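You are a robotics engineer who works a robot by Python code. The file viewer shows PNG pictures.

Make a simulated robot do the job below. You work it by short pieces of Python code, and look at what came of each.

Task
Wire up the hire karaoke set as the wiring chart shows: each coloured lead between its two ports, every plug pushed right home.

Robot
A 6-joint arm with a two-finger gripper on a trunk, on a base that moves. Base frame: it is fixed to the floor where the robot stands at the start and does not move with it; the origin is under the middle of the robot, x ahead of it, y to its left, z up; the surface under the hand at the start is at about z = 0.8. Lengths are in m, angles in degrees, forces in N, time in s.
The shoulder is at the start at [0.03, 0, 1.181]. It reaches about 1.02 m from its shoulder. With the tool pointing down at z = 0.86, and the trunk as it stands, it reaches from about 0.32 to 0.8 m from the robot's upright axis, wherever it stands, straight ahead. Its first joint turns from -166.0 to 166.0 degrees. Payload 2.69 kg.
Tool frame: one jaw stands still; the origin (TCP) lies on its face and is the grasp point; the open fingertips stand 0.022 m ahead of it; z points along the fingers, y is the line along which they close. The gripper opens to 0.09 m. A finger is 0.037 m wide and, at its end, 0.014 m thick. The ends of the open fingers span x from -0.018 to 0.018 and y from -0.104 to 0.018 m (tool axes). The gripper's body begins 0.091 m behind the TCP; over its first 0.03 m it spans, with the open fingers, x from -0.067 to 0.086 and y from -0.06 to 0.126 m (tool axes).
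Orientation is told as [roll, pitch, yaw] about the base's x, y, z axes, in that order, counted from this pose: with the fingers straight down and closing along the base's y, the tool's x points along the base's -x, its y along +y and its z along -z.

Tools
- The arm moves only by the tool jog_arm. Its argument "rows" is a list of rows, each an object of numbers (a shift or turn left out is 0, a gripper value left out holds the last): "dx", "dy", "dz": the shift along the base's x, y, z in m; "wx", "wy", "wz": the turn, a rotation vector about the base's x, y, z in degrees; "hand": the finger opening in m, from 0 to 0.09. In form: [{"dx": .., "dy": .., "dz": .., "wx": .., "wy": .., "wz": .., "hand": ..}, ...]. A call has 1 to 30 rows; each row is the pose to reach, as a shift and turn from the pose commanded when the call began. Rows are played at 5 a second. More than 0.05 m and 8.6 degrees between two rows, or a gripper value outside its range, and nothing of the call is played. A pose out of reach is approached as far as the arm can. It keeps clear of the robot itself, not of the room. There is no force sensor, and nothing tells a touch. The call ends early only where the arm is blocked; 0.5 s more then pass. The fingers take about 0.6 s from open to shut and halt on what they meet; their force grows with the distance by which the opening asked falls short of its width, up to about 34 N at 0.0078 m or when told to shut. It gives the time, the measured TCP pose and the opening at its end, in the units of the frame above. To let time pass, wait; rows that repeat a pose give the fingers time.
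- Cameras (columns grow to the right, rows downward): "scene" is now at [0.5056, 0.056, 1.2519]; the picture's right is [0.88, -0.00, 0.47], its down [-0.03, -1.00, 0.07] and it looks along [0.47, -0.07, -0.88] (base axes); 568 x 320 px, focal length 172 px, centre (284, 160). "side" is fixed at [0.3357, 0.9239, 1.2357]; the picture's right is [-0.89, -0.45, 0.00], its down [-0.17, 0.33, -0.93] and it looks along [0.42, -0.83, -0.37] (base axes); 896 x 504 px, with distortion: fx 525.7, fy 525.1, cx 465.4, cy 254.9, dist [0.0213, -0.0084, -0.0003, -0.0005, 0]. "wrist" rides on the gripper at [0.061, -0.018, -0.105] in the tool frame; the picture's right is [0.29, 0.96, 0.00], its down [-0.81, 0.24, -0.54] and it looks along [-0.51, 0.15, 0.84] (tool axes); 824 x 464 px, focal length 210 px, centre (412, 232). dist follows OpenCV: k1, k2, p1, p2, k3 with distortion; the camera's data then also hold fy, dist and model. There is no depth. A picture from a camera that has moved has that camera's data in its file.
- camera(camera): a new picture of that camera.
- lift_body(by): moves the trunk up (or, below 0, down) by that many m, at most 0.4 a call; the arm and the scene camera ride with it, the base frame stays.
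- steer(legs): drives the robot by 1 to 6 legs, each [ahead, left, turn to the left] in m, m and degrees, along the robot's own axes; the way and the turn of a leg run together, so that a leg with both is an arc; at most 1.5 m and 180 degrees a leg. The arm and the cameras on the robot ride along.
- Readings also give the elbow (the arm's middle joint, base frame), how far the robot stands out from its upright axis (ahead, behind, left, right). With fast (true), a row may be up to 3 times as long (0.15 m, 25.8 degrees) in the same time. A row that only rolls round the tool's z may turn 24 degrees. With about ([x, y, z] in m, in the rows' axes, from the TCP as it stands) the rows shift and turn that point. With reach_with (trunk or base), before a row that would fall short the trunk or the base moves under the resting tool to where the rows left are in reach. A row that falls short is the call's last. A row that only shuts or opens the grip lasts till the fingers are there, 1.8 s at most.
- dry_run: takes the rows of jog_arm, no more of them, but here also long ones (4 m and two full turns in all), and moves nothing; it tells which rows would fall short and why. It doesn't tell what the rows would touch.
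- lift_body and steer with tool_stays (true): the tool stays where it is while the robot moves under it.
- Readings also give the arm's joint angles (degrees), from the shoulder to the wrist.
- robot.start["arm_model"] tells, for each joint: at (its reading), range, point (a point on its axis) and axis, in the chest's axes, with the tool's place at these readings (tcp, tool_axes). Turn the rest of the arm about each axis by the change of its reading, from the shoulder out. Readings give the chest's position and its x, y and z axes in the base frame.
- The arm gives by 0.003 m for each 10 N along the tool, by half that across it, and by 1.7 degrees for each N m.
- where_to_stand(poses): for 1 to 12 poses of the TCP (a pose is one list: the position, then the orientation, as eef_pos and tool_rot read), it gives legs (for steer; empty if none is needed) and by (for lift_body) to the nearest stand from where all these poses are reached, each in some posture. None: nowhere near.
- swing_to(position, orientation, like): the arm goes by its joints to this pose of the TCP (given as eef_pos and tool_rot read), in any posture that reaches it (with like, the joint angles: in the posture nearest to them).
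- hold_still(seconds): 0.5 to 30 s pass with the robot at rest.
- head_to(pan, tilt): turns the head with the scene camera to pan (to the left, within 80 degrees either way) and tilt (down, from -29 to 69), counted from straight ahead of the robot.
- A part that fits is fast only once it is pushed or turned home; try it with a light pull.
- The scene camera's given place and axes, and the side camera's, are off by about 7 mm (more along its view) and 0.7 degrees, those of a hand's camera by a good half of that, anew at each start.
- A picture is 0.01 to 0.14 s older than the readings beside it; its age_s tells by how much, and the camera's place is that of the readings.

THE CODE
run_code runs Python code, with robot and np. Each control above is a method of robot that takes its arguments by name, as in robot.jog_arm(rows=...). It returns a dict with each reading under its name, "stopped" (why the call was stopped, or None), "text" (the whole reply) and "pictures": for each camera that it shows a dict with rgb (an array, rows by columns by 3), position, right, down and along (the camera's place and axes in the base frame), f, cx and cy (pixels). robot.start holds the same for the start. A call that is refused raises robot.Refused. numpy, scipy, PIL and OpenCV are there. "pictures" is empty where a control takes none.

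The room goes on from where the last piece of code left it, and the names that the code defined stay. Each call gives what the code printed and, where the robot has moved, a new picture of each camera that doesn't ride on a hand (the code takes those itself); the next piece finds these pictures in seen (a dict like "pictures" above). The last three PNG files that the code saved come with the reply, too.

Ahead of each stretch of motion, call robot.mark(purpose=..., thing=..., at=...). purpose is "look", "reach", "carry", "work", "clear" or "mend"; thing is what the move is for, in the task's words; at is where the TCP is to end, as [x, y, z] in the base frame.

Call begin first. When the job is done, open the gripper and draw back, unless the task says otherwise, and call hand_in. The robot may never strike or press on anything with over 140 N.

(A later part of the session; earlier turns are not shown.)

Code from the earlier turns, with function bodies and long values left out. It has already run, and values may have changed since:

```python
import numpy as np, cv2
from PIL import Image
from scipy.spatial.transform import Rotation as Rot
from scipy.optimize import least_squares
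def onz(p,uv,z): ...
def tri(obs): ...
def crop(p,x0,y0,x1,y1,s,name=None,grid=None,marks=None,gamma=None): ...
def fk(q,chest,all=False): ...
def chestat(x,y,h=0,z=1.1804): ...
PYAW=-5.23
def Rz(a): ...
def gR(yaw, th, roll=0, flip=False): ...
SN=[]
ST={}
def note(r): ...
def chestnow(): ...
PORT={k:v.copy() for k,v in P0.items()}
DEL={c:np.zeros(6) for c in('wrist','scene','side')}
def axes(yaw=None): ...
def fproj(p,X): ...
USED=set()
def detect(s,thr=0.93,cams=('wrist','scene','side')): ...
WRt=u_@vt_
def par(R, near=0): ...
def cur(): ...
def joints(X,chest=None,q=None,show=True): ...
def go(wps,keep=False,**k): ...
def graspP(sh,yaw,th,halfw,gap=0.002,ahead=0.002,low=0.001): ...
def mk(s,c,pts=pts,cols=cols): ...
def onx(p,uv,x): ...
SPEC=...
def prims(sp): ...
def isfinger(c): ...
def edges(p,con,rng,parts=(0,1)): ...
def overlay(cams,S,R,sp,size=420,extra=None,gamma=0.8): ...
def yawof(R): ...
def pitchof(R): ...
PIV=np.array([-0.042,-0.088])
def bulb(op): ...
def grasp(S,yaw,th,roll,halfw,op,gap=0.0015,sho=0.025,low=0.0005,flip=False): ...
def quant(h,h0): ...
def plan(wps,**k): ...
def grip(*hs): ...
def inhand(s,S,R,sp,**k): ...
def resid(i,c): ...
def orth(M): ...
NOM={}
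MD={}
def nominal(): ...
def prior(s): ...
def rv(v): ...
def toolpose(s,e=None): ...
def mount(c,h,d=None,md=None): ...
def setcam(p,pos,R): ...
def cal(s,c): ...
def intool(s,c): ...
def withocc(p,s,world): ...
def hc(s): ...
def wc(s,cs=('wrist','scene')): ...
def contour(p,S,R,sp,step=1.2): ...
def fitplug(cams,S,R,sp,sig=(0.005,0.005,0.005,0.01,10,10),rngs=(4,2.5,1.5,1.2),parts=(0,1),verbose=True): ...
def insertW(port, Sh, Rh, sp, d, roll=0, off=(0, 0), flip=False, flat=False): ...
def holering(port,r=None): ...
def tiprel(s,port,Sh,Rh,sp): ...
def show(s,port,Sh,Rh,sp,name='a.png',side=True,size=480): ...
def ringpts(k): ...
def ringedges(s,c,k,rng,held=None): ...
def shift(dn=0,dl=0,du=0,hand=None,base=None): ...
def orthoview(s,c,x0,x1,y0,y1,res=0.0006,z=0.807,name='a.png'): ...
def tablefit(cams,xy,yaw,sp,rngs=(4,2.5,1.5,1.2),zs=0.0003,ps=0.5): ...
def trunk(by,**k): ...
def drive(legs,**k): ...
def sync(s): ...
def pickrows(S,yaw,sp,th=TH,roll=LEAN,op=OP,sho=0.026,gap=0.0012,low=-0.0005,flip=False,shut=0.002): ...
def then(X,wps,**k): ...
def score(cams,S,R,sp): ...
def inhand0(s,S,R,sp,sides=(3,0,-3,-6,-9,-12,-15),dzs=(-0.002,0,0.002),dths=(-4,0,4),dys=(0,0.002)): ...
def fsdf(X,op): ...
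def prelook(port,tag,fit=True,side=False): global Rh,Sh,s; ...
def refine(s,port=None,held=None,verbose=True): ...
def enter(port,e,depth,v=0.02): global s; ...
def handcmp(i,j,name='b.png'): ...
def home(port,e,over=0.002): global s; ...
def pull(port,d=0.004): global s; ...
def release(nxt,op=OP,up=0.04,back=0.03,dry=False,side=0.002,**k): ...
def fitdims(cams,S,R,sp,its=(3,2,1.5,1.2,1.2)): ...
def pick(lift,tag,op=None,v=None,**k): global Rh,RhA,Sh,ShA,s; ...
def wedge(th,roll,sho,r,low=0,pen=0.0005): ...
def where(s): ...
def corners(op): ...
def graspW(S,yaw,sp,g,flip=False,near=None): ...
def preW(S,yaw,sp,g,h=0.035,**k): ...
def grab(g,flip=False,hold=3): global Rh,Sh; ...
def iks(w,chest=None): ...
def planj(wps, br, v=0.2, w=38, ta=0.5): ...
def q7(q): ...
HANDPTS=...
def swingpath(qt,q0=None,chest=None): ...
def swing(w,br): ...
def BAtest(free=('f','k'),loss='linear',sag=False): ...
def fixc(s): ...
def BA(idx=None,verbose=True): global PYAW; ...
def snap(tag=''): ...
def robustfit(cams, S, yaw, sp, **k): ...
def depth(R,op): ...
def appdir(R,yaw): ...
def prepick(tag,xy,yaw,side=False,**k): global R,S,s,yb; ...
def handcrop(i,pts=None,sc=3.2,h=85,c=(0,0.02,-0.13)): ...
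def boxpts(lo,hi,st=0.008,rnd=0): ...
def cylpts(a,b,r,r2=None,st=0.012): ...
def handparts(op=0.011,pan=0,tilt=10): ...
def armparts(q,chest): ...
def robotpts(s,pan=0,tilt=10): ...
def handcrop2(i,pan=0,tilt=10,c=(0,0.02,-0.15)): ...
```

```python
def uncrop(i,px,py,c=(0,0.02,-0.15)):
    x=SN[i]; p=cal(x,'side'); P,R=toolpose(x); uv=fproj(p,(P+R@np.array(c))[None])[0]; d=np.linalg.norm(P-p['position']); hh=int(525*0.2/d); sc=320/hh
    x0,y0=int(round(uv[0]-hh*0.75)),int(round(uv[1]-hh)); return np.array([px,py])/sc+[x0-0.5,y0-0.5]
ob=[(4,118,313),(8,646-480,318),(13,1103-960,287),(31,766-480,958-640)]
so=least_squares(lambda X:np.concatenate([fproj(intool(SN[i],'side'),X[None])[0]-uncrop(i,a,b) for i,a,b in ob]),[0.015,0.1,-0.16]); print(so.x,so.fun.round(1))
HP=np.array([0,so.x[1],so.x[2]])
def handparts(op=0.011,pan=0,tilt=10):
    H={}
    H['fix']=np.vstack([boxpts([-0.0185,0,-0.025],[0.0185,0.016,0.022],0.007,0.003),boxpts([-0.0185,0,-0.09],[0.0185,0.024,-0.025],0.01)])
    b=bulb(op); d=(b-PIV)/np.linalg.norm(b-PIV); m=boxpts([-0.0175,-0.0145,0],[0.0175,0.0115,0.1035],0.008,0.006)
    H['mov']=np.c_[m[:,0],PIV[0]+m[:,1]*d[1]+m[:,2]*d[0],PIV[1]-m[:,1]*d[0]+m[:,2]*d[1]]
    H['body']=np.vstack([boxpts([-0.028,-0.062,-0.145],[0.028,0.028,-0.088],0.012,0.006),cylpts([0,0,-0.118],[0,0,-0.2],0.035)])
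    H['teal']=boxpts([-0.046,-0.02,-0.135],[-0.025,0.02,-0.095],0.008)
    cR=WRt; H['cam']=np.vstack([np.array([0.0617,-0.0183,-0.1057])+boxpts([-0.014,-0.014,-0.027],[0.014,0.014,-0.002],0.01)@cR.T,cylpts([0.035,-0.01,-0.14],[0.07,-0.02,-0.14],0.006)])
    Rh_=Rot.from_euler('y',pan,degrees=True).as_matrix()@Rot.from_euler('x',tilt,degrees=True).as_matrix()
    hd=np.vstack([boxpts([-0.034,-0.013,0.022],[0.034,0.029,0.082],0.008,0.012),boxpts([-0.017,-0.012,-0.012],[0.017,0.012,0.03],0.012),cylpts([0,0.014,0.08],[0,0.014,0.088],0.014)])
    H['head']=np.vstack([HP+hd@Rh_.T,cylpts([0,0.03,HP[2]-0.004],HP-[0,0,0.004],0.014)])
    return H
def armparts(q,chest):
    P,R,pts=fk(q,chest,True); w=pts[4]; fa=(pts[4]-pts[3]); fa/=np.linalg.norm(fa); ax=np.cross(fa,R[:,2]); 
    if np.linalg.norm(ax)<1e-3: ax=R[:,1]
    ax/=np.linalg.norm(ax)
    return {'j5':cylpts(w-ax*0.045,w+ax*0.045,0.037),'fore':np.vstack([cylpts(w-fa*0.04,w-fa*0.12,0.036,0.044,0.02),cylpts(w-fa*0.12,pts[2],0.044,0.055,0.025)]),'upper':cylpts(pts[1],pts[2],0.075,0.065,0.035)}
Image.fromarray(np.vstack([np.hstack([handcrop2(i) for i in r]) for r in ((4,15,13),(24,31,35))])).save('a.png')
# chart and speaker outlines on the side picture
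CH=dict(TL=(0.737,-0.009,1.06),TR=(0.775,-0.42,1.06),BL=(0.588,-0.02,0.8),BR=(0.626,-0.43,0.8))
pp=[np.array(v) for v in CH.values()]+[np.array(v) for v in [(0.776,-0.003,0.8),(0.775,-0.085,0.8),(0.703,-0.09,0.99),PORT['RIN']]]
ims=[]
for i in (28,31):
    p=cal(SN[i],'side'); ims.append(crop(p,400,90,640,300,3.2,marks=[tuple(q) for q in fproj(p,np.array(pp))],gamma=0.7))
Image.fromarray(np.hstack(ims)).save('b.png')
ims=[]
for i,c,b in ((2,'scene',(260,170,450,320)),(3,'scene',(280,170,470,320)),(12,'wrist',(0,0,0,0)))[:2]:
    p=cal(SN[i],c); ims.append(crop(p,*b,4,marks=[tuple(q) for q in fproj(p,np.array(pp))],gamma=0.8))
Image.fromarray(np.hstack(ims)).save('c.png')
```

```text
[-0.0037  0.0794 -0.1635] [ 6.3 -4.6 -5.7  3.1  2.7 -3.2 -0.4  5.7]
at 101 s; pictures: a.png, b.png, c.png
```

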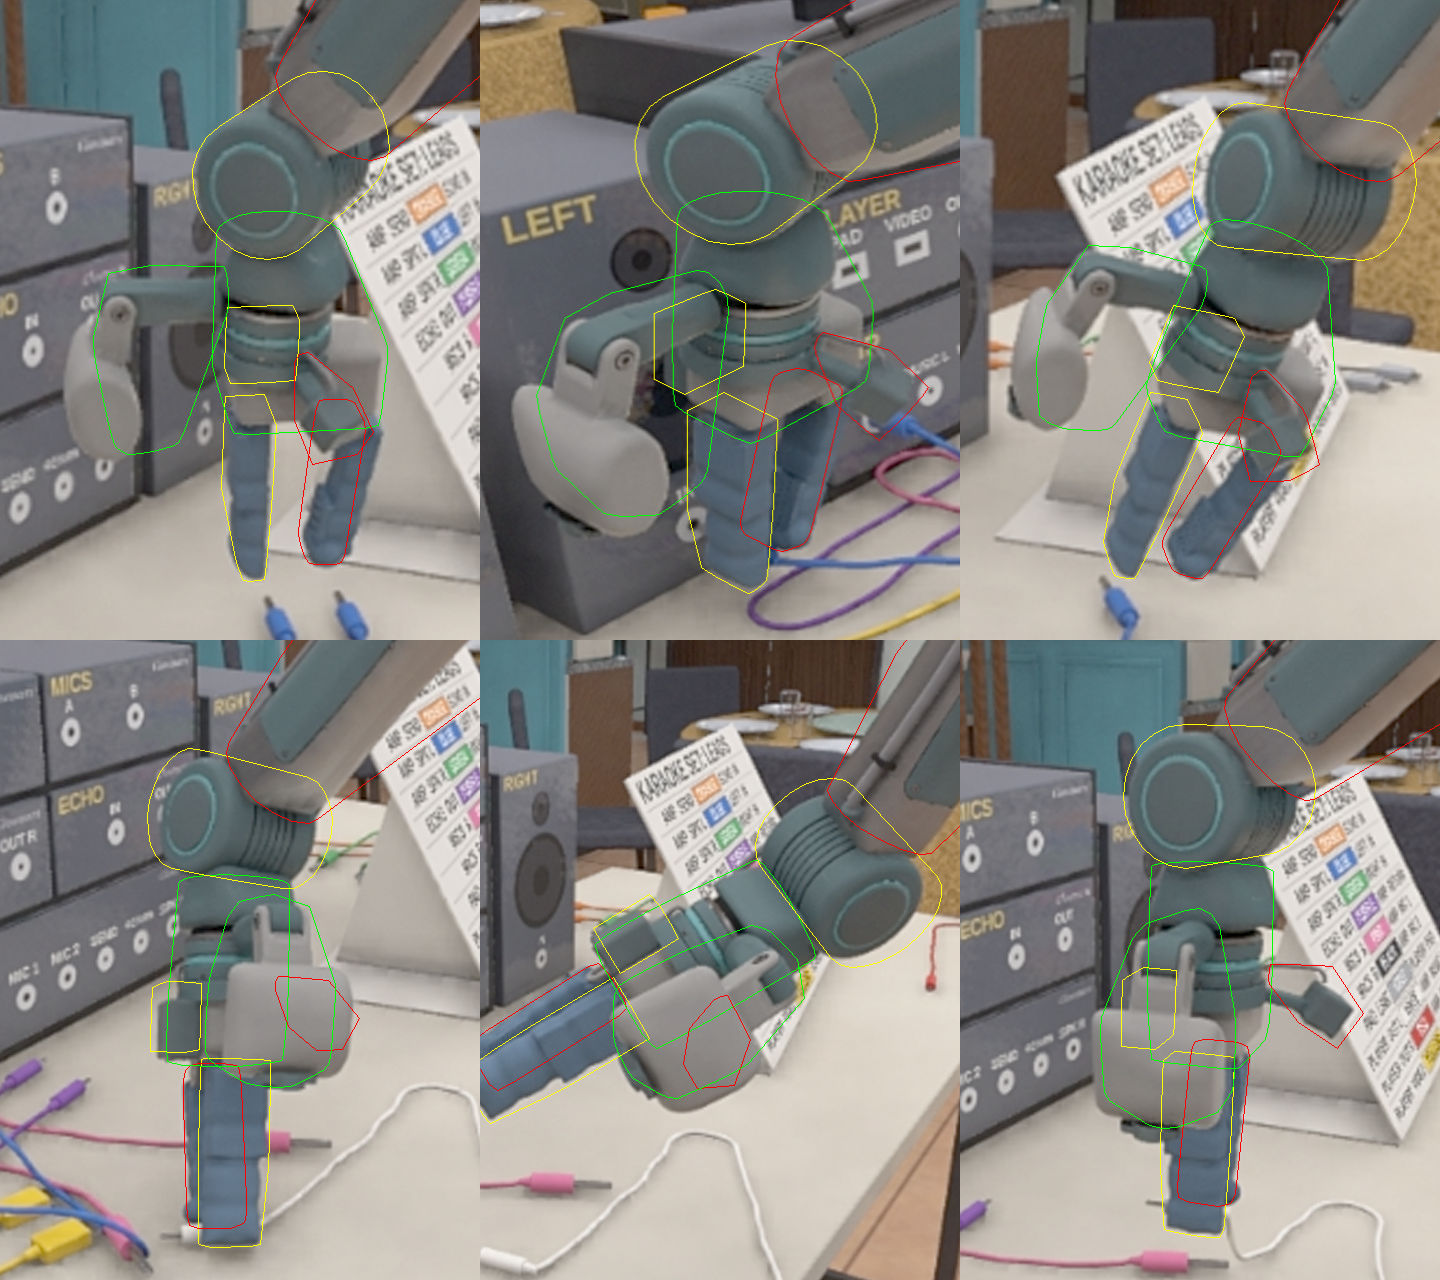

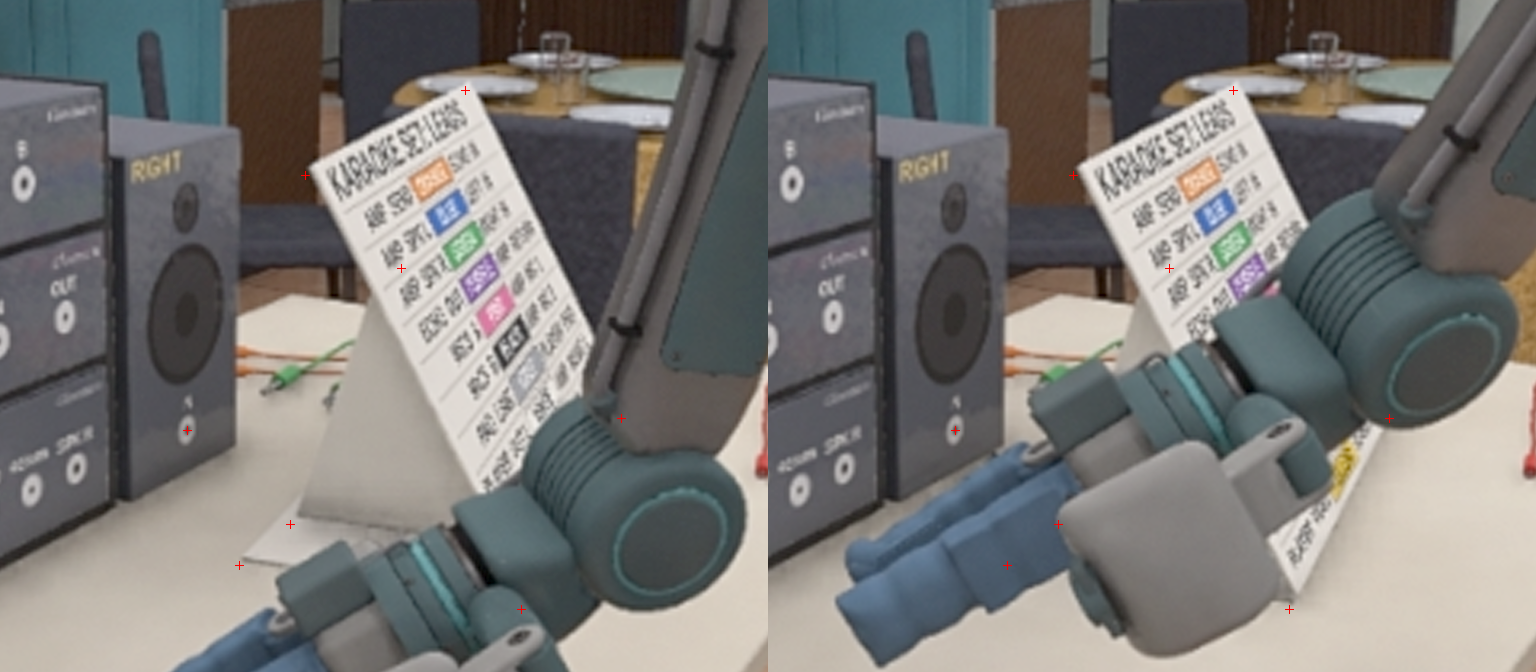

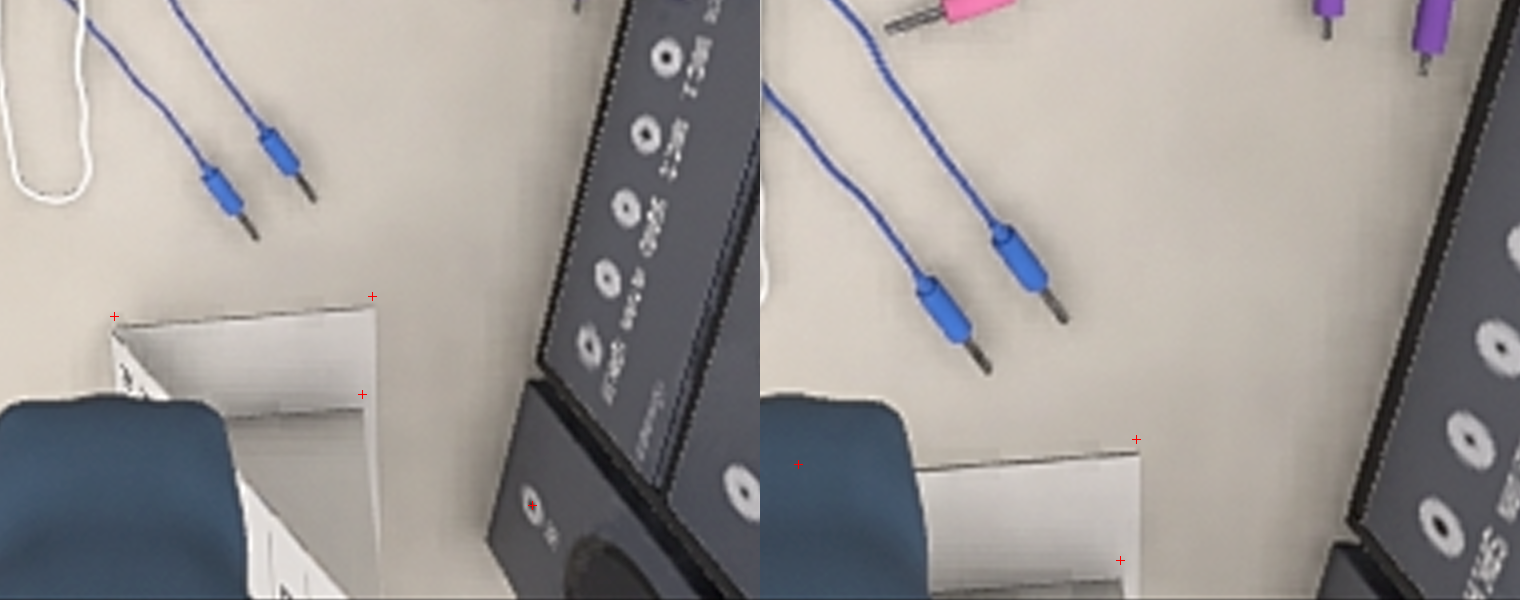

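```python
HP=np.array([0,0.093,-0.160])
_hp0=handparts
def handparts(op=0.011,pan=0,tilt=10,_c={}):
    key=(round(op,3),pan,tilt)
    if key not in _c:
        H=_hp0(op,pan,tilt); Rh_=Rot.from_euler('y',pan,degrees=True).as_matrix()@Rot.from_euler('x',tilt,degrees=True).as_matrix()
        hd=np.vstack([boxpts([-0.036,-0.015,0.022],[0.036,0.029,0.086],0.008,0.011),boxpts([-0.017,-0.012,-0.012],[0.017,0.012,0.03],0.012),cylpts([0,0.016,0.08],[0,0.016,0.092],0.014)])
        H['head']=np.vstack([HP+hd@Rh_.T,cylpts([0,0.03,HP[2]-0.004],HP-[0,0,0.004],0.014)]); _c[key]=H
    return _c[key]
from scipy.spatial import ConvexHull
def hull(P): return ConvexHull(np.array(P,float)).equations
def boxsd(X,C,Rb,h):
    q=abs((X-C)@Rb)-h; return np.linalg.norm(np.maximum(q,0),axis=1)+np.minimum(q.max(1),0)
def pbox(port,l0,l1,z1,dep,d0=0):
    n,l,u=axes(); C=PORT[port]+l*(l0+l1)/2+n*(d0+dep/2); C[2]=(0.8+z1)/2; return (C,Rz(PYAW),np.array([dep/2,(l1-l0)/2,(z1-0.8)/2]))
cA=np.array([np.cos(np.radians(5.3)),np.sin(np.radians(5.3)),0]); cL=np.array([-cA[1],cA[0],0]); cO=np.array([0.588,-0.026,0.8])
def cpt(a,l_,z): return cO+cA*a+cL*l_+[0,0,z]
sl=np.array([0.149,0.26]); Lb=np.linalg.norm(sl); ud=(cA*sl[0]+np.array([0,0,sl[1]]))/Lb
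ENV={'stack':pbox('SPKR',-0.04,0.39,1.094,0.25),'spkR':pbox('RIN',-0.075,0.075,1.046,0.17),'spkL':pbox('LIN',-0.075,0.075,1.046,0.17),'pad':pbox('LINK',-0.06,0.06,0.97,0.12),
 'board':(cO+ud*Lb/2-cL*0.205,np.c_[np.cross(cL,ud),cL,ud],np.array([0.004,0.207,Lb/2+0.002])),'plate':(cpt(0.095,-0.205,0.002),np.c_[cA,cL,[0,0,1]],np.array([0.095,0.205,0.002])),
 'table':(np.array([0.85,0.06,0.78]),Rz(PYAW),np.array([0.39,0.665,0.02])),
 'mon':(PORT['SVID']+axes()[0]*0.1+axes()[1]*-0.05+[0,0,0.15],Rz(PYAW),np.array([0.05,0.16,0.1]))}
WEDGE=hull([cpt(a,l_,z) for l_ in(-0.082,-0.33) for a,z in((0.003,0),(0.18,0),(0.113,0.195))])
def envsd(X,plugs=True):
    D={k:boxsd(X,*v) for k,v in ENV.items()}; D['wedge']=(X@WEDGE[:,:3].T+WEDGE[:,3]).max(1)
    if plugs:
        n=axes()[0]
        for k in USED:
            t=np.clip((PORT[k]-X)@n,0,0.06); D[k]=np.linalg.norm(X-(PORT[k]-t[:,None]*n),axis=1)-0.008
    return D
HEAD=[0,10]
def clear(w,q=None,chest=None,head=None,top=4,skip=(),op=None):
    R=gR(*w[3:6]); op=(w[6] if np.isfinite(w[6]) else 0.011) if op is None else op; H={k:w[:3]+v@R.T for k,v in handparts(max(op,0.008),*(head or HEAD)).items()}
    if q is not None: H.update(armparts(q,chest or chestnow()))
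    out=[]
    for k,X in H.items():
        for e,d in envsd(X).items():
            if (k,e) not in skip and e not in skip: out.append((round(float(d.min())*1000,1),k,e))
    out.sort(); return out[:top]
def pathclear(X,chest=None,q=None,head=None,skip=(),top=5):
    chest=chest or chestnow(); ok,Q=joints(X,chest,q); best={}
    for i,(x,qq) in enumerate(zip(X,Q[1:])):
        for d,k,e in clear(x,qq,chest,head,top=12,skip=skip):
            if (k,e) not in best or d<best[k,e][0]: best[k,e]=(d,i)
    print(' clear',[(v[0],k[0],k[1],v[1]) for k,v in sorted(best.items(),key=lambda z:z[1])[:top]]); return ok
def nomhold(th,sho,sp,z=0.011):
    d=np.array([-np.sin(np.radians(th)),0,np.cos(np.radians(th))]); R_=gR(0,th,0).T; S_=d*sho+R_[:,2]*(-z); S_[1]=-sp.get('r',sp.get('w')); return S_,R_
spj=SPEC['jack']
for th,sho in((75,0.026),(80,0.029)):
  Sh_,Rh_=nomhold(th,sho,spj)
  for roll in(0,20,35,45,55,65):
    for tilt in (20,35):
        o=[]
        for d in(-0.006,0.0298):
            w=insertW('RIN',Sh_,Rh_,spj,d,roll); ch=chestat(0.2,0.2,0,1.05); qs=iks(w,ch); o.append(clear(w,qs[0] if qs else None,ch,(10,tilt),3))
        print(th,roll,tilt,len(qs),o)
```

```text
75 0 20 1 [[(-22.4, 'cam', 'wedge'), (-3.8, 'j5', 'board'), (4.7, 'body', 'board')], [(-0.7, 'j5', 'board'), (3.5, 'fix', 'spkR'), (6.2, 'teal', 'spkR')]]
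75 0 35 1 [[(-22.4, 'cam', 'wedge'), (-3.8, 'j5', 'board'), (4.7, 'body', 'board')], [(-0.7, 'j5', 'board'), (3.5, 'fix', 'spkR'), (6.2, 'teal', 'spkR')]]
75 20 20 1 [[(-13.4, 'cam', 'wedge'), (-3.4, 'j5', 'board'), (5.0, 'fore', 'board')], [(3.5, 'fix', 'spkR'), (6.2, 'teal', 'spkR'), (7.3, 'mov', 'spkR')]]
75 20 35 1 [[(-13.4, 'cam', 'wedge'), (-3.4, 'j5', 'board'), (5.0, 'fore', 'board')], [(3.5, 'fix', 'spkR'), (6.2, 'teal', 'spkR'), (7.3, 'mov', 'spkR')]]
75 35 20 2 [[(-1.2, 'cam', 'wedge'), (-0.7, 'fore', 'board'), (12.2, 'fix', 'table')], [(3.5, 'fix', 'spkR'), (6.2, 'teal', 'spkR'), (7.3, 'mov', 'spkR')]]
75 35 35 2 [[(-1.2, 'cam', 'wedge'), (-0.7, 'fore', 'board'), (12.2, 'fix', 'table')], [(3.5, 'fix', 'spkR'), (6.2, 'teal', 'spkR'), (7.3, 'mov', 'spkR')]]
75 45 20 2 [[(9.6, 'cam', 'wedge'), (10.8, 'fix', 'table'), (16.2, 'head', 'table')], [(3.5, 'fix', 'spkR'), (5.8, 'teal', 'stack'), (6.2, 'teal', 'spkR')]]
75 45 35 2 [[(9.6, 'cam', 'wedge'), (10.8, 'fix', 'table'), (26.3, 'fore', 'board')], [(3.5, 'fix', 'spkR'), (5.8, 'teal', 'stack'), (6.2, 'teal', 'spkR')]]
75 55 20 2 [[(-3.8, 'head', 'table'), (-1.4, 'head', 'plate'), (10.1, 'fix', 'table')], [(-3.8, 'head', 'table'), (3.5, 'fix', 'spkR'), (5.8, 'teal', 'stack')]]
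75 55 35 2 [[(10.1, 'fix', 'table'), (14.9, 'head', 'plate'), (18.8, 'head', 'table')], [(3.5, 'fix', 'spkR'), (5.8, 'teal', 'stack'), (7.3, 'mov', 'spkR')]]
75 65 20 2 [[(-20.0, 'head', 'table'), (-0.5, 'head', 'plate'), (10.3, 'fix', 'table')], [(-20.0, 'head', 'table'), (3.5, 'fix', 'spkR'), (5.8, 'teal', 'stack')]]
75 65 35 2 [[(-8.6, 'head', 'table'), (-1.9, 'head', 'plate'), (10.3, 'fix', 'table')], [(-8.6, 'head', 'table'), (3.5, 'fix', 'spkR'), (5.8, 'teal', 'stack')]]
80 0 20 1 [[(-14.2, 'cam', 'wedge'), (-3.8, 'j5', 'board'), (12.8, 'body', 'board')], [(0.2, 'teal', 'spkR'), (8.0, 'fix', 'spkR'), (10.5, 'mov', 'spkR')]]
80 0 35 1 [[(-14.2, 'cam', 'wedge'), (-3.8, 'j5', 'board'), (12.8, 'body', 'board')], [(0.2, 'teal', 'spkR'), (8.0, 'fix', 'spkR'), (10.5, 'mov', 'spkR')]]
80 20 20 1 [[(-4.6, 'cam', 'wedge'), (4.7, 'fore', 'board'), (8.4, 'j5', 'board')], [(0.2, 'teal', 'spkR'), (8.0, 'fix', 'spkR'), (10.5, 'mov', 'spkR')]]
80 20 35 1 [[(-4.6, 'cam', 'wedge'), (4.7, 'fore', 'board'), (8.4, 'j5', 'board')], [(0.2, 'teal', 'spkR'), (8.0, 'fix', 'spkR'), (10.5, 'mov', 'spkR')]]
80 35 20 2 [[(5.4, 'cam', 'wedge'), (10.1, 'fore', 'board'), (13.1, 'fix', 'table')], [(0.2, 'teal', 'spkR'), (4.2, 'teal', 'stack'), (8.0, 'fix', 'spkR')]]
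80 35 35 2 [[(5.4, 'cam', 'wedge'), (10.1, 'fore', 'board'), (13.1, 'fix', 'table')], [(0.2, 'teal', 'spkR'), (4.2, 'teal', 'stack'), (8.0, 'fix', 'spkR')]]
80 45 20 2 [[(11.6, 'fix', 'table'), (14.3, 'cam', 'wedge'), (18.2, 'head', 'table')], [(0.2, 'teal', 'spkR'), (1.0, 'teal', 'stack'), (8.0, 'fix', 'spkR')]]
80 45 35 2 [[(11.6, 'fix', 'table'), (14.3, 'cam', 'wedge'), (22.3, 'fix', 'plate')], [(0.2, 'teal', 'spkR'), (1.0, 'teal', 'stack'), (8.0, 'fix', 'spkR')]]
80 55 20 2 [[(-2.2, 'head', 'table'), (1.8, 'head', 'plate'), (10.7, 'fix', 'table')], [(-2.2, 'head', 'table'), (-0.1, 'teal', 'stack'), (8.0, 'fix', 'spkR')]]
80 55 35 2 [[(10.7, 'fix', 'table'), (18.0, 'head', 'plate'), (20.5, 'head', 'table')], [(-0.1, 'teal', 'stack'), (8.0, 'fix', 'spkR'), (9.9, 'teal', 'spkR')]]
80 65 20 2 [[(-19.8, 'head', 'table'), (-1.9, 'head', 'plate'), (10.6, 'fix', 'table')], [(-19.8, 'head', 'table'), (-0.1, 'teal', 'stack'), (8.0, 'fix', 'spkR')]]
80 65 35 2 [[(-6.7, 'head', 'table'), (-0.9, 'head', 'plate'), (10.6, 'fix', 'table')], [(-6.7, 'head', 'table'), (-0.1, 'teal', 'stack'), (8.0, 'fix', 'spkR')]]
at 101 s; pictures: none, as the robot has not moved
```

```python
print(ST['r']['stands out'],robot.start['head pan, tilt'],ST['r']['head pan, tilt'],robot.start['stands out'])
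GJ=dict(th=76,roll=-16,op=0.021,sho=0.027,shut=0.004,press=0.0005)
GR_=dict(th=90.5,roll=-22,op=0.0158,sho=0.037,mid=0.0115,shut=0.005,press=0.003)
tests={'g1':graspW(np.array([0.91,-0.36,0.807]),90,spj,GJ)[1],'g2':graspW(np.array([0.85,-0.35,0.807]),90,spj,GJ)[1],'o1':graspW(np.array([0.98,-0.44,0.806]),0,SPEC['rca'],GR_)[1],'o2':graspW(np.array([0.955,-0.385,0.806]),0,SPEC['rca'],GR_)[1]}
for b in [(0.17,-0.36,1.2),(0.17,-0.36,1.3),(0.2,-0.3,1.3),(0.12,-0.6,1.15),(0.22,-0.85,1.1),(0.3,-0.9,1.1),(0.3,-0.9,1.2),(0.4,-0.95,1.2)]:
    ch=chestat(b[0],b[1],0,b[2]); print(b)
    for k,w in tests.items():
        qs=iks(w,ch); print('   ',k,[q.round(0).tolist() for q in qs[:1]],clear(w,qs[0],ch,(6,30),2,skip=('table',)) if qs else None)
```

```text
[0.61, 0.27, 0.27, 0.27] [-28.0, 4.2] [-0.1, 9.9] [0.538, 0.27, 0.27, 0.27]
(0.17, -0.36, 1.2)
    g1 [] None
    g2 [[6.0, 77.0, 53.0, 13.0, 68.0, -101.0]] [(13.5, 'fix', 'plate'), (29.8, 'fix', 'wedge')]
    o1 [[13.0, 94.0, 17.0, 22.0, 76.0, -19.0]] [(26.1, 'fore', 'board'), (77.9, 'fore', 'wedge')]
    o2 [[9.0, 81.0, 46.0, 25.0, 60.0, -23.0]] [(28.4, 'fore', 'board'), (64.9, 'fore', 'wedge')]
(0.17, -0.36, 1.3)
    g1 [] None
    g2 [[6.0, 91.0, 40.0, 13.0, 68.0, -101.0]] [(13.5, 'fix', 'plate'), (29.8, 'fix', 'wedge')]
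    o1 [] None
    o2 [[9.0, 97.0, 27.0, 25.0, 63.0, -22.0]] [(23.4, 'fore', 'board'), (64.0, 'fore', 'wedge')]
(0.2, -0.3, 1.3)
    g1 [] None
    g2 [[11.0, 86.0, 50.0, 12.0, 63.0, -106.0]] [(13.5, 'fix', 'plate'), (29.8, 'fix', 'wedge')]
    o1 [] None
    o2 [[14.0, 91.0, 40.0, 25.0, 58.0, -29.0]] [(35.5, 'fore', 'board'), (62.0, 'fore', 'wedge')]
(0.12, -0.6, 1.15)
    g1 [] None
    g2 [] None
    o1 [] None
    o2 [] None
(0.22, -0.85, 1.1)
    g1 [] None
    g2 [[-32.0, 89.0, 12.0, 20.0, 86.0, -58.0]] [(13.5, 'fix', 'plate'), (29.8, 'fix', 'wedge')]
    o1 [[-25.0, 79.0, 32.0, 23.0, 61.0, 15.0]] [(109.5, 'fix', 'plate'), (112.1, 'fix', 'wedge')]
    o2 [[-29.0, 80.0, 30.0, 22.0, 61.0, 20.0]] [(72.4, 'fore', 'board'), (85.5, 'mov', 'plate')]
(0.3, -0.9, 1.1)
    g1 [] None
    g2 [[-39.0, 72.0, 47.0, 23.0, 67.0, -59.0]] [(13.5, 'fix', 'plate'), (29.8, 'fix', 'wedge')]
    o1 [[-31.0, 68.0, 57.0, 26.0, 47.0, 14.0]] [(109.5, 'fix', 'plate'), (112.1, 'fix', 'wedge')]
    o2 [[-36.0, 70.0, 53.0, 25.0, 47.0, 20.0]] [(85.4, 'fore', 'board'), (85.5, 'mov', 'plate')]
(0.3, -0.9, 1.2)
    g1 [] None
    g2 [[-39.0, 83.0, 39.0, 24.0, 64.0, -61.0]] [(13.5, 'fix', 'plate'), (29.8, 'fix', 'wedge')]
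    o1 [[-31.0, 79.0, 50.0, 28.0, 43.0, 11.0]] [(109.5, 'fix', 'plate'), (112.1, 'fix', 'wedge')]
    o2 [[-36.0, 81.0, 46.0, 27.0, 44.0, 18.0]] [(85.5, 'mov', 'plate'), (87.0, 'fore', 'board')]
(0.4, -0.95, 1.2)
    g1 [[-43.0, 82.0, 41.0, 24.0, 61.0, -58.0]] [(72.3, 'fix', 'plate'), (79.4, 'fix', 'wedge')]
    g2 [[-47.0, 75.0, 57.0, 27.0, 52.0, -59.0]] [(13.5, 'fix', 'plate'), (29.8, 'fix', 'wedge')]
    o1 [[-39.0, 71.0, 69.0, 35.0, 31.0, 10.0]] [(109.5, 'fix', 'plate'), (112.1, 'fix', 'wedge')]
    o2 [[-44.0, 73.0, 63.0, 31.0, 32.0, 19.0]] [(85.5, 'mov', 'plate'), (88.1, 'fix', 'plate')]
at 101 s; pictures: none, as the robot has not moved
```

```python
robot.mark(purpose='reach',thing='green lead',at=[0.85,-0.38,0.83])
note(robot.head_to(pan=6,tilt=30)); ST['head']='h2'; HEAD[:]=[6,30]; print(ST['r']['head pan, tilt'])
s=snap('h2 a'); print(NOM['h2'])
trunk(0.22); s=snap('h2 b')
drive([[0.07,-0.6,0]]); s=snap('h2 c')
Image.fromarray(np.vstack([cv2.resize(SN[i]['scene']['rgb'],None,fx=2,fy=2,interpolation=cv2.INTER_CUBIC) for i in (-3,-1)])).save('sc.png')
Image.fromarray(s['wrist']['rgb']).resize((1648,928),Image.LANCZOS).save('w.png')
```

```text
[5.9, 30.0]
(array([ 0.0095,  0.0629, -0.0645]), array([[-0.9945, -0.0514,  0.0913],
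       [-0.0012, -0.8659, -0.5003],
       [ 0.1048, -0.4976,  0.861 ]]))
t 105.8 P [0.66, 0.2811, 1.1584] rot [4.7, 0.3, 45.4] w 0.024 q [1.8, 22.1, 0.0, 101.2, 3.5, 60.3, -48.9] base [0.1144, 0.2824, -0.0] chest z 1.209 stopped None
t 109.3 P [0.728, -0.3209, 1.1585] rot [4.7, 0.3, 44.7] w 0.024 q [1.8, 22.1, 0.0, 101.2, 3.5, 60.3, -48.9] base [0.1863, -0.3173, -0.5] chest z 1.2092 stopped None
at 109 s; pictures: scene, side, sc.png, w.png
```

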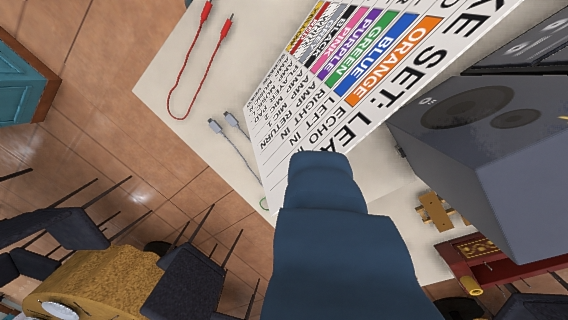

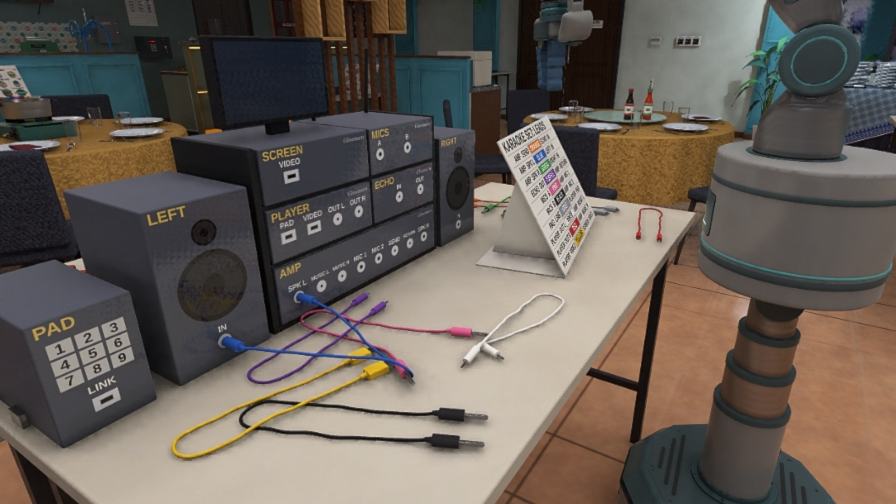

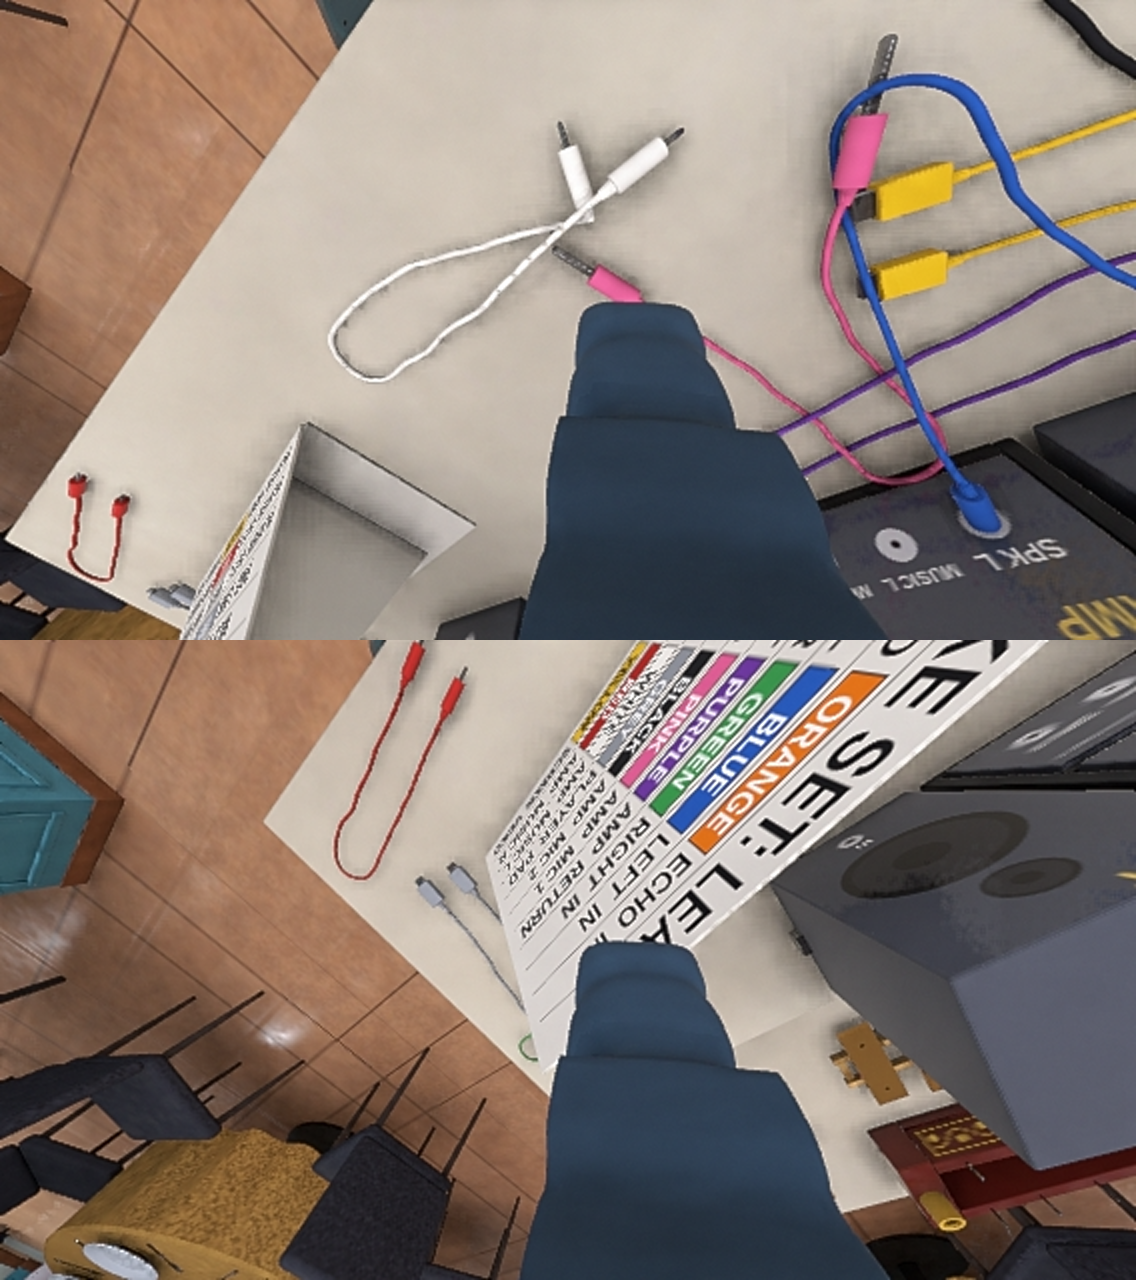

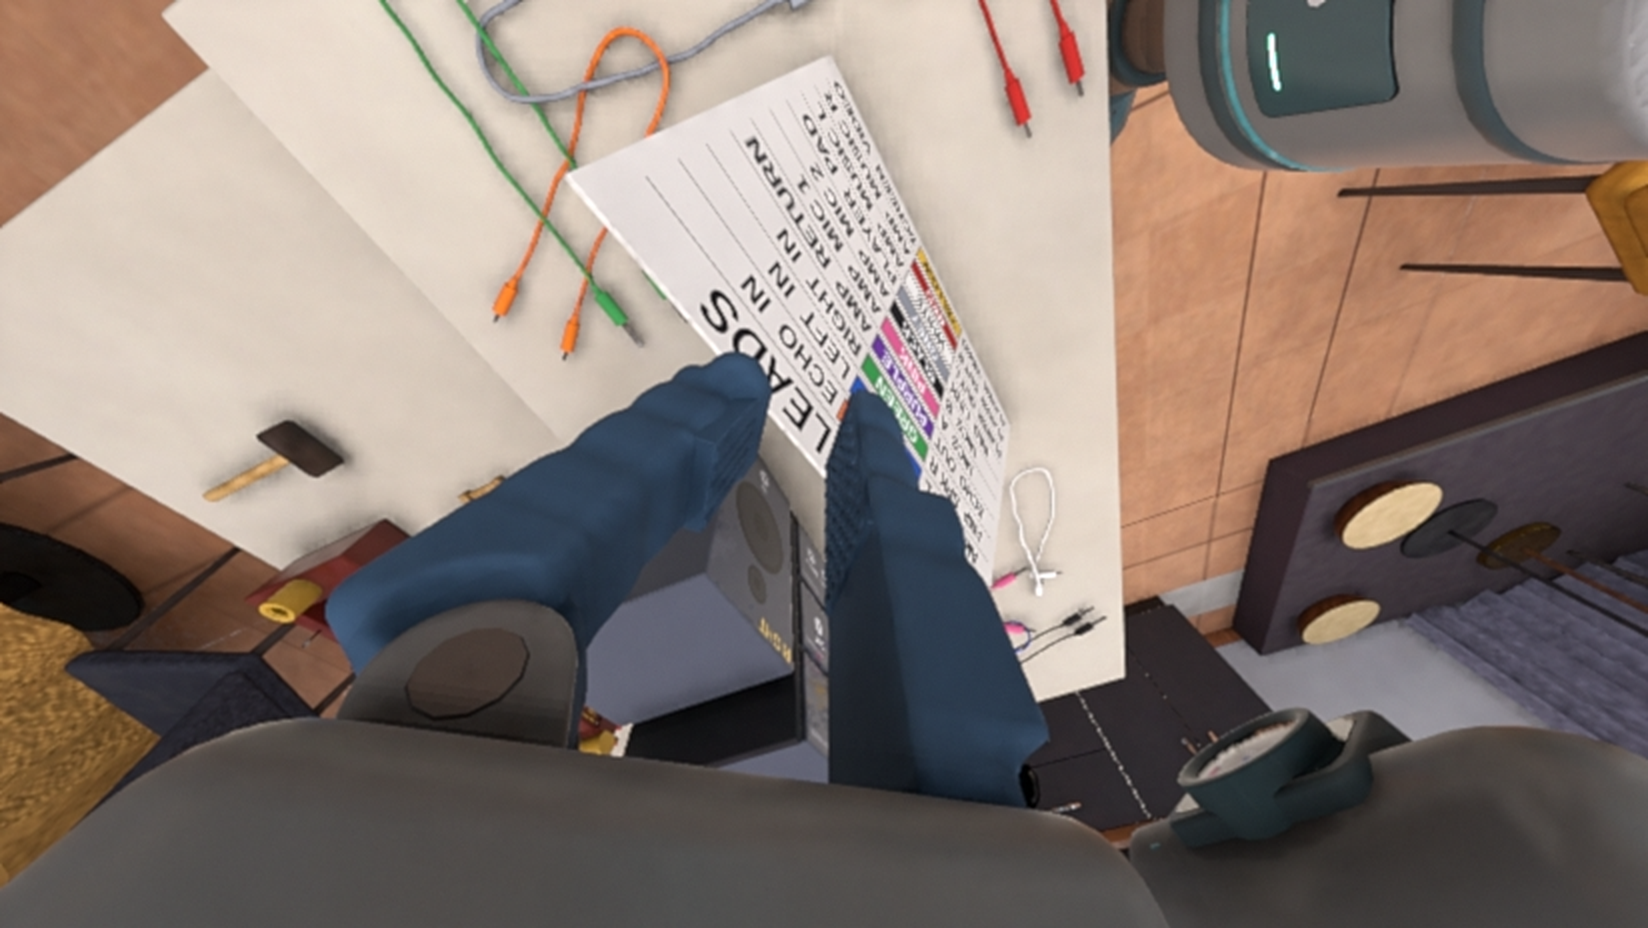

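```python
for x in SN[-3:]:
    detect(x,0.92); print([(o[0],o[1],round(o[3],2)) for o in x['obs']])
s=SN[-1]; p=cal(s,'wrist')
def ogrid(s,c,x0,x1,y0,y1,res=0.0006,z=0.805,name='a.png',st=0.05):
    p=cal(s,c) if isinstance(c,str) else c
    xs=np.arange(x1,x0,-res); ys=np.arange(y1,y0,-res); X,Y=np.meshgrid(xs,ys,indexing='ij'); Pts=np.c_[X.ravel(),Y.ravel(),np.full(X.size,z)]
    uv=fproj(p,Pts); dep=(Pts-p['position'])@p['R'][:,2]; uv[dep<0.01]=-10; uv=uv.reshape(*X.shape,2).astype(np.float32)
    im=cv2.remap(p['rgb'],uv[...,0],uv[...,1],cv2.INTER_CUBIC)
    for x in np.arange(np.ceil(x0/st)*st,x1,st):
        r=int((x1-x)/res); cv2.putText(im,'%.2f'%x,(2,r+4),0,0.45,(255,0,0),1)
        for y in np.arange(np.ceil(y0/st)*st,y1,st): cv2.drawMarker(im,(int((y1-y)/res),r),(255,0,0),cv2.MARKER_CROSS,5,1)
    for y in np.arange(np.ceil(y0/st)*st,y1,st): cv2.putText(im,'%.2f'%y,(int((y1-y)/res)-18,12),0,0.45,(255,0,0),1)
    if name: Image.fromarray(im).save(name)
    return im
ogrid(s,'wrist',0.55,1.15,-0.75,-0.15,0.0007)
print('BR',onz(p,(830/2,58/2),0.8),'TR',tri([(p,(567/2,176/2)),(cal(SN[28],'side'),(400+470/3.2,90+85/3.2))]))
print('g1',onz(p,(620/2,320/2),0.807),onz(p,(641/2,344/2),0.807),onz(p,(600/2,293/2),0.807),'g2 tip',onz(p,(686/2,321/2),0.807),'g2 sho',onz(p,(664/2,297/2),0.807))
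```

```text
[('wrist', 'MUSR', 0.99), ('wrist', 'MIC1', 0.99), ('wrist', 'MIC2', 0.99), ('wrist', 'OUTL', 0.97), ('scene', 'MUSL', 0.98)]
[('wrist', 'MUSR', 0.99), ('wrist', 'MIC1', 0.98), ('wrist', 'MIC2', 0.98), ('wrist', 'SEND', 0.98), ('wrist', 'RET', 0.99), ('wrist', 'SPKR', 0.98), ('wrist', 'OUTL', 0.99), ('wrist', 'OUTR', 0.99), ('wrist', 'EIN', 0.99), ('wrist', 'MA', 0.99), ('scene', 'MUSL', 0.96), ('scene', 'PPAD', 0.97), ('scene', 'PVID', 0.95), ('scene', 'SVID', 0.97), ('scene', 'RIN', 0.95)]
[('wrist', 'EOUT', 0.93), ('scene', 'SPKR', 0.93), ('scene', 'RIN', 0.94)]
BR [ 0.6263 -0.4445  0.8   ] TR (array([ 0.7757, -0.432 ,  1.0621]), [array([ 1.3, -1.7]), array([-0.6, -0.2])])
g1 [ 0.9153 -0.371   0.807 ] [ 0.9142 -0.3412  0.807 ] [ 0.9134 -0.4005  0.807 ] g2 tip [ 0.8578 -0.3367  0.807 ] g2 sho [ 0.8616 -0.3665  0.807 ]
at 109 s; pictures: a.png
```

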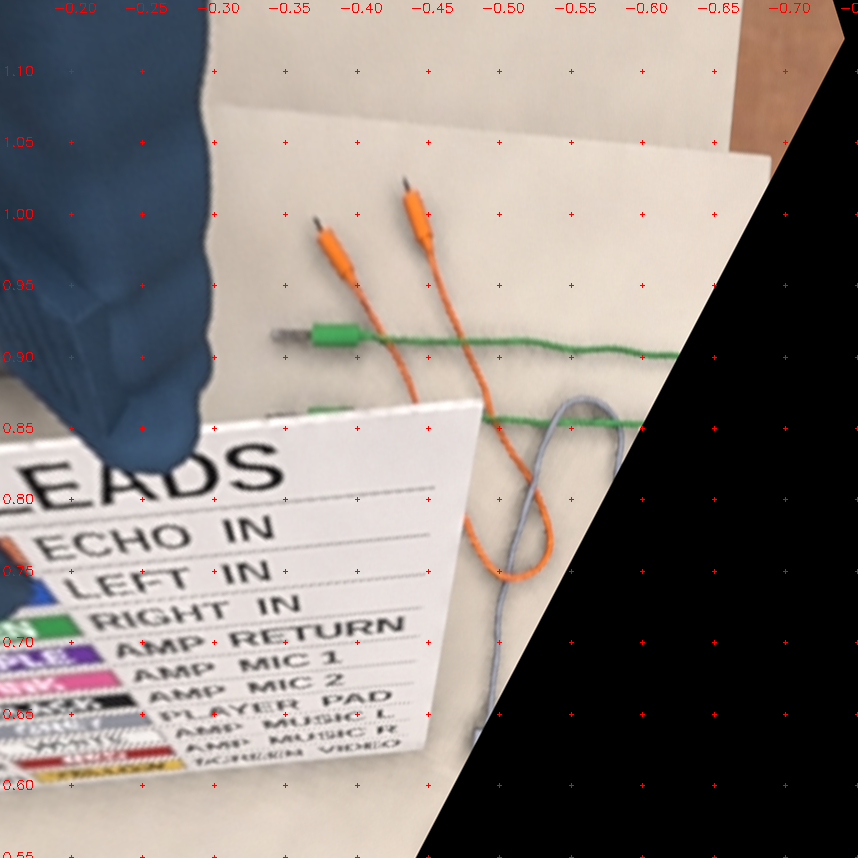

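```python
crop(s['wrist'],210,0,370,120,9,'a.png'); BA()
```

```text
{'wrist': ([-3.2, -1.9, -6.4], [-0.05, -0.35, 0.23]), 'scene': ([-2.1, 2.5, -5.8], [-0.75, 0.11, -0.11]), 'side': ([-0.1, -4.0, -3.6], [0.04, 0.11, -0.11])} {'h0': ([0.3, -0.2, 0.3], [-0.02, -0.03, 0.01]), 'h1': ([0.1, -0.2, 0.2], [0.06, -0.05, -0.01]), 'h1f': ([1.3, -1.6, -0.0], [-0.07, 0.13, 0.03]), 'h2': ([-0.6, 0.6, -0.6], [-0.01, 0.03, -0.01])}
yaw -5.40 SPKL [0.9327 0.3458 0.8482] 27wr8:0.02 27sc2:0.09 28wr6:0.03 28sc2:0.05 31wr8:0.03 31sc2:0.04 35wr3:0.05 37wr4:0.05 39wr4:0.02 39sc1:0.03 40wr10:0.03 40sc5:0.04 41wr1:0.03 41sc2:0.06
at 109 s; pictures: a.png
```

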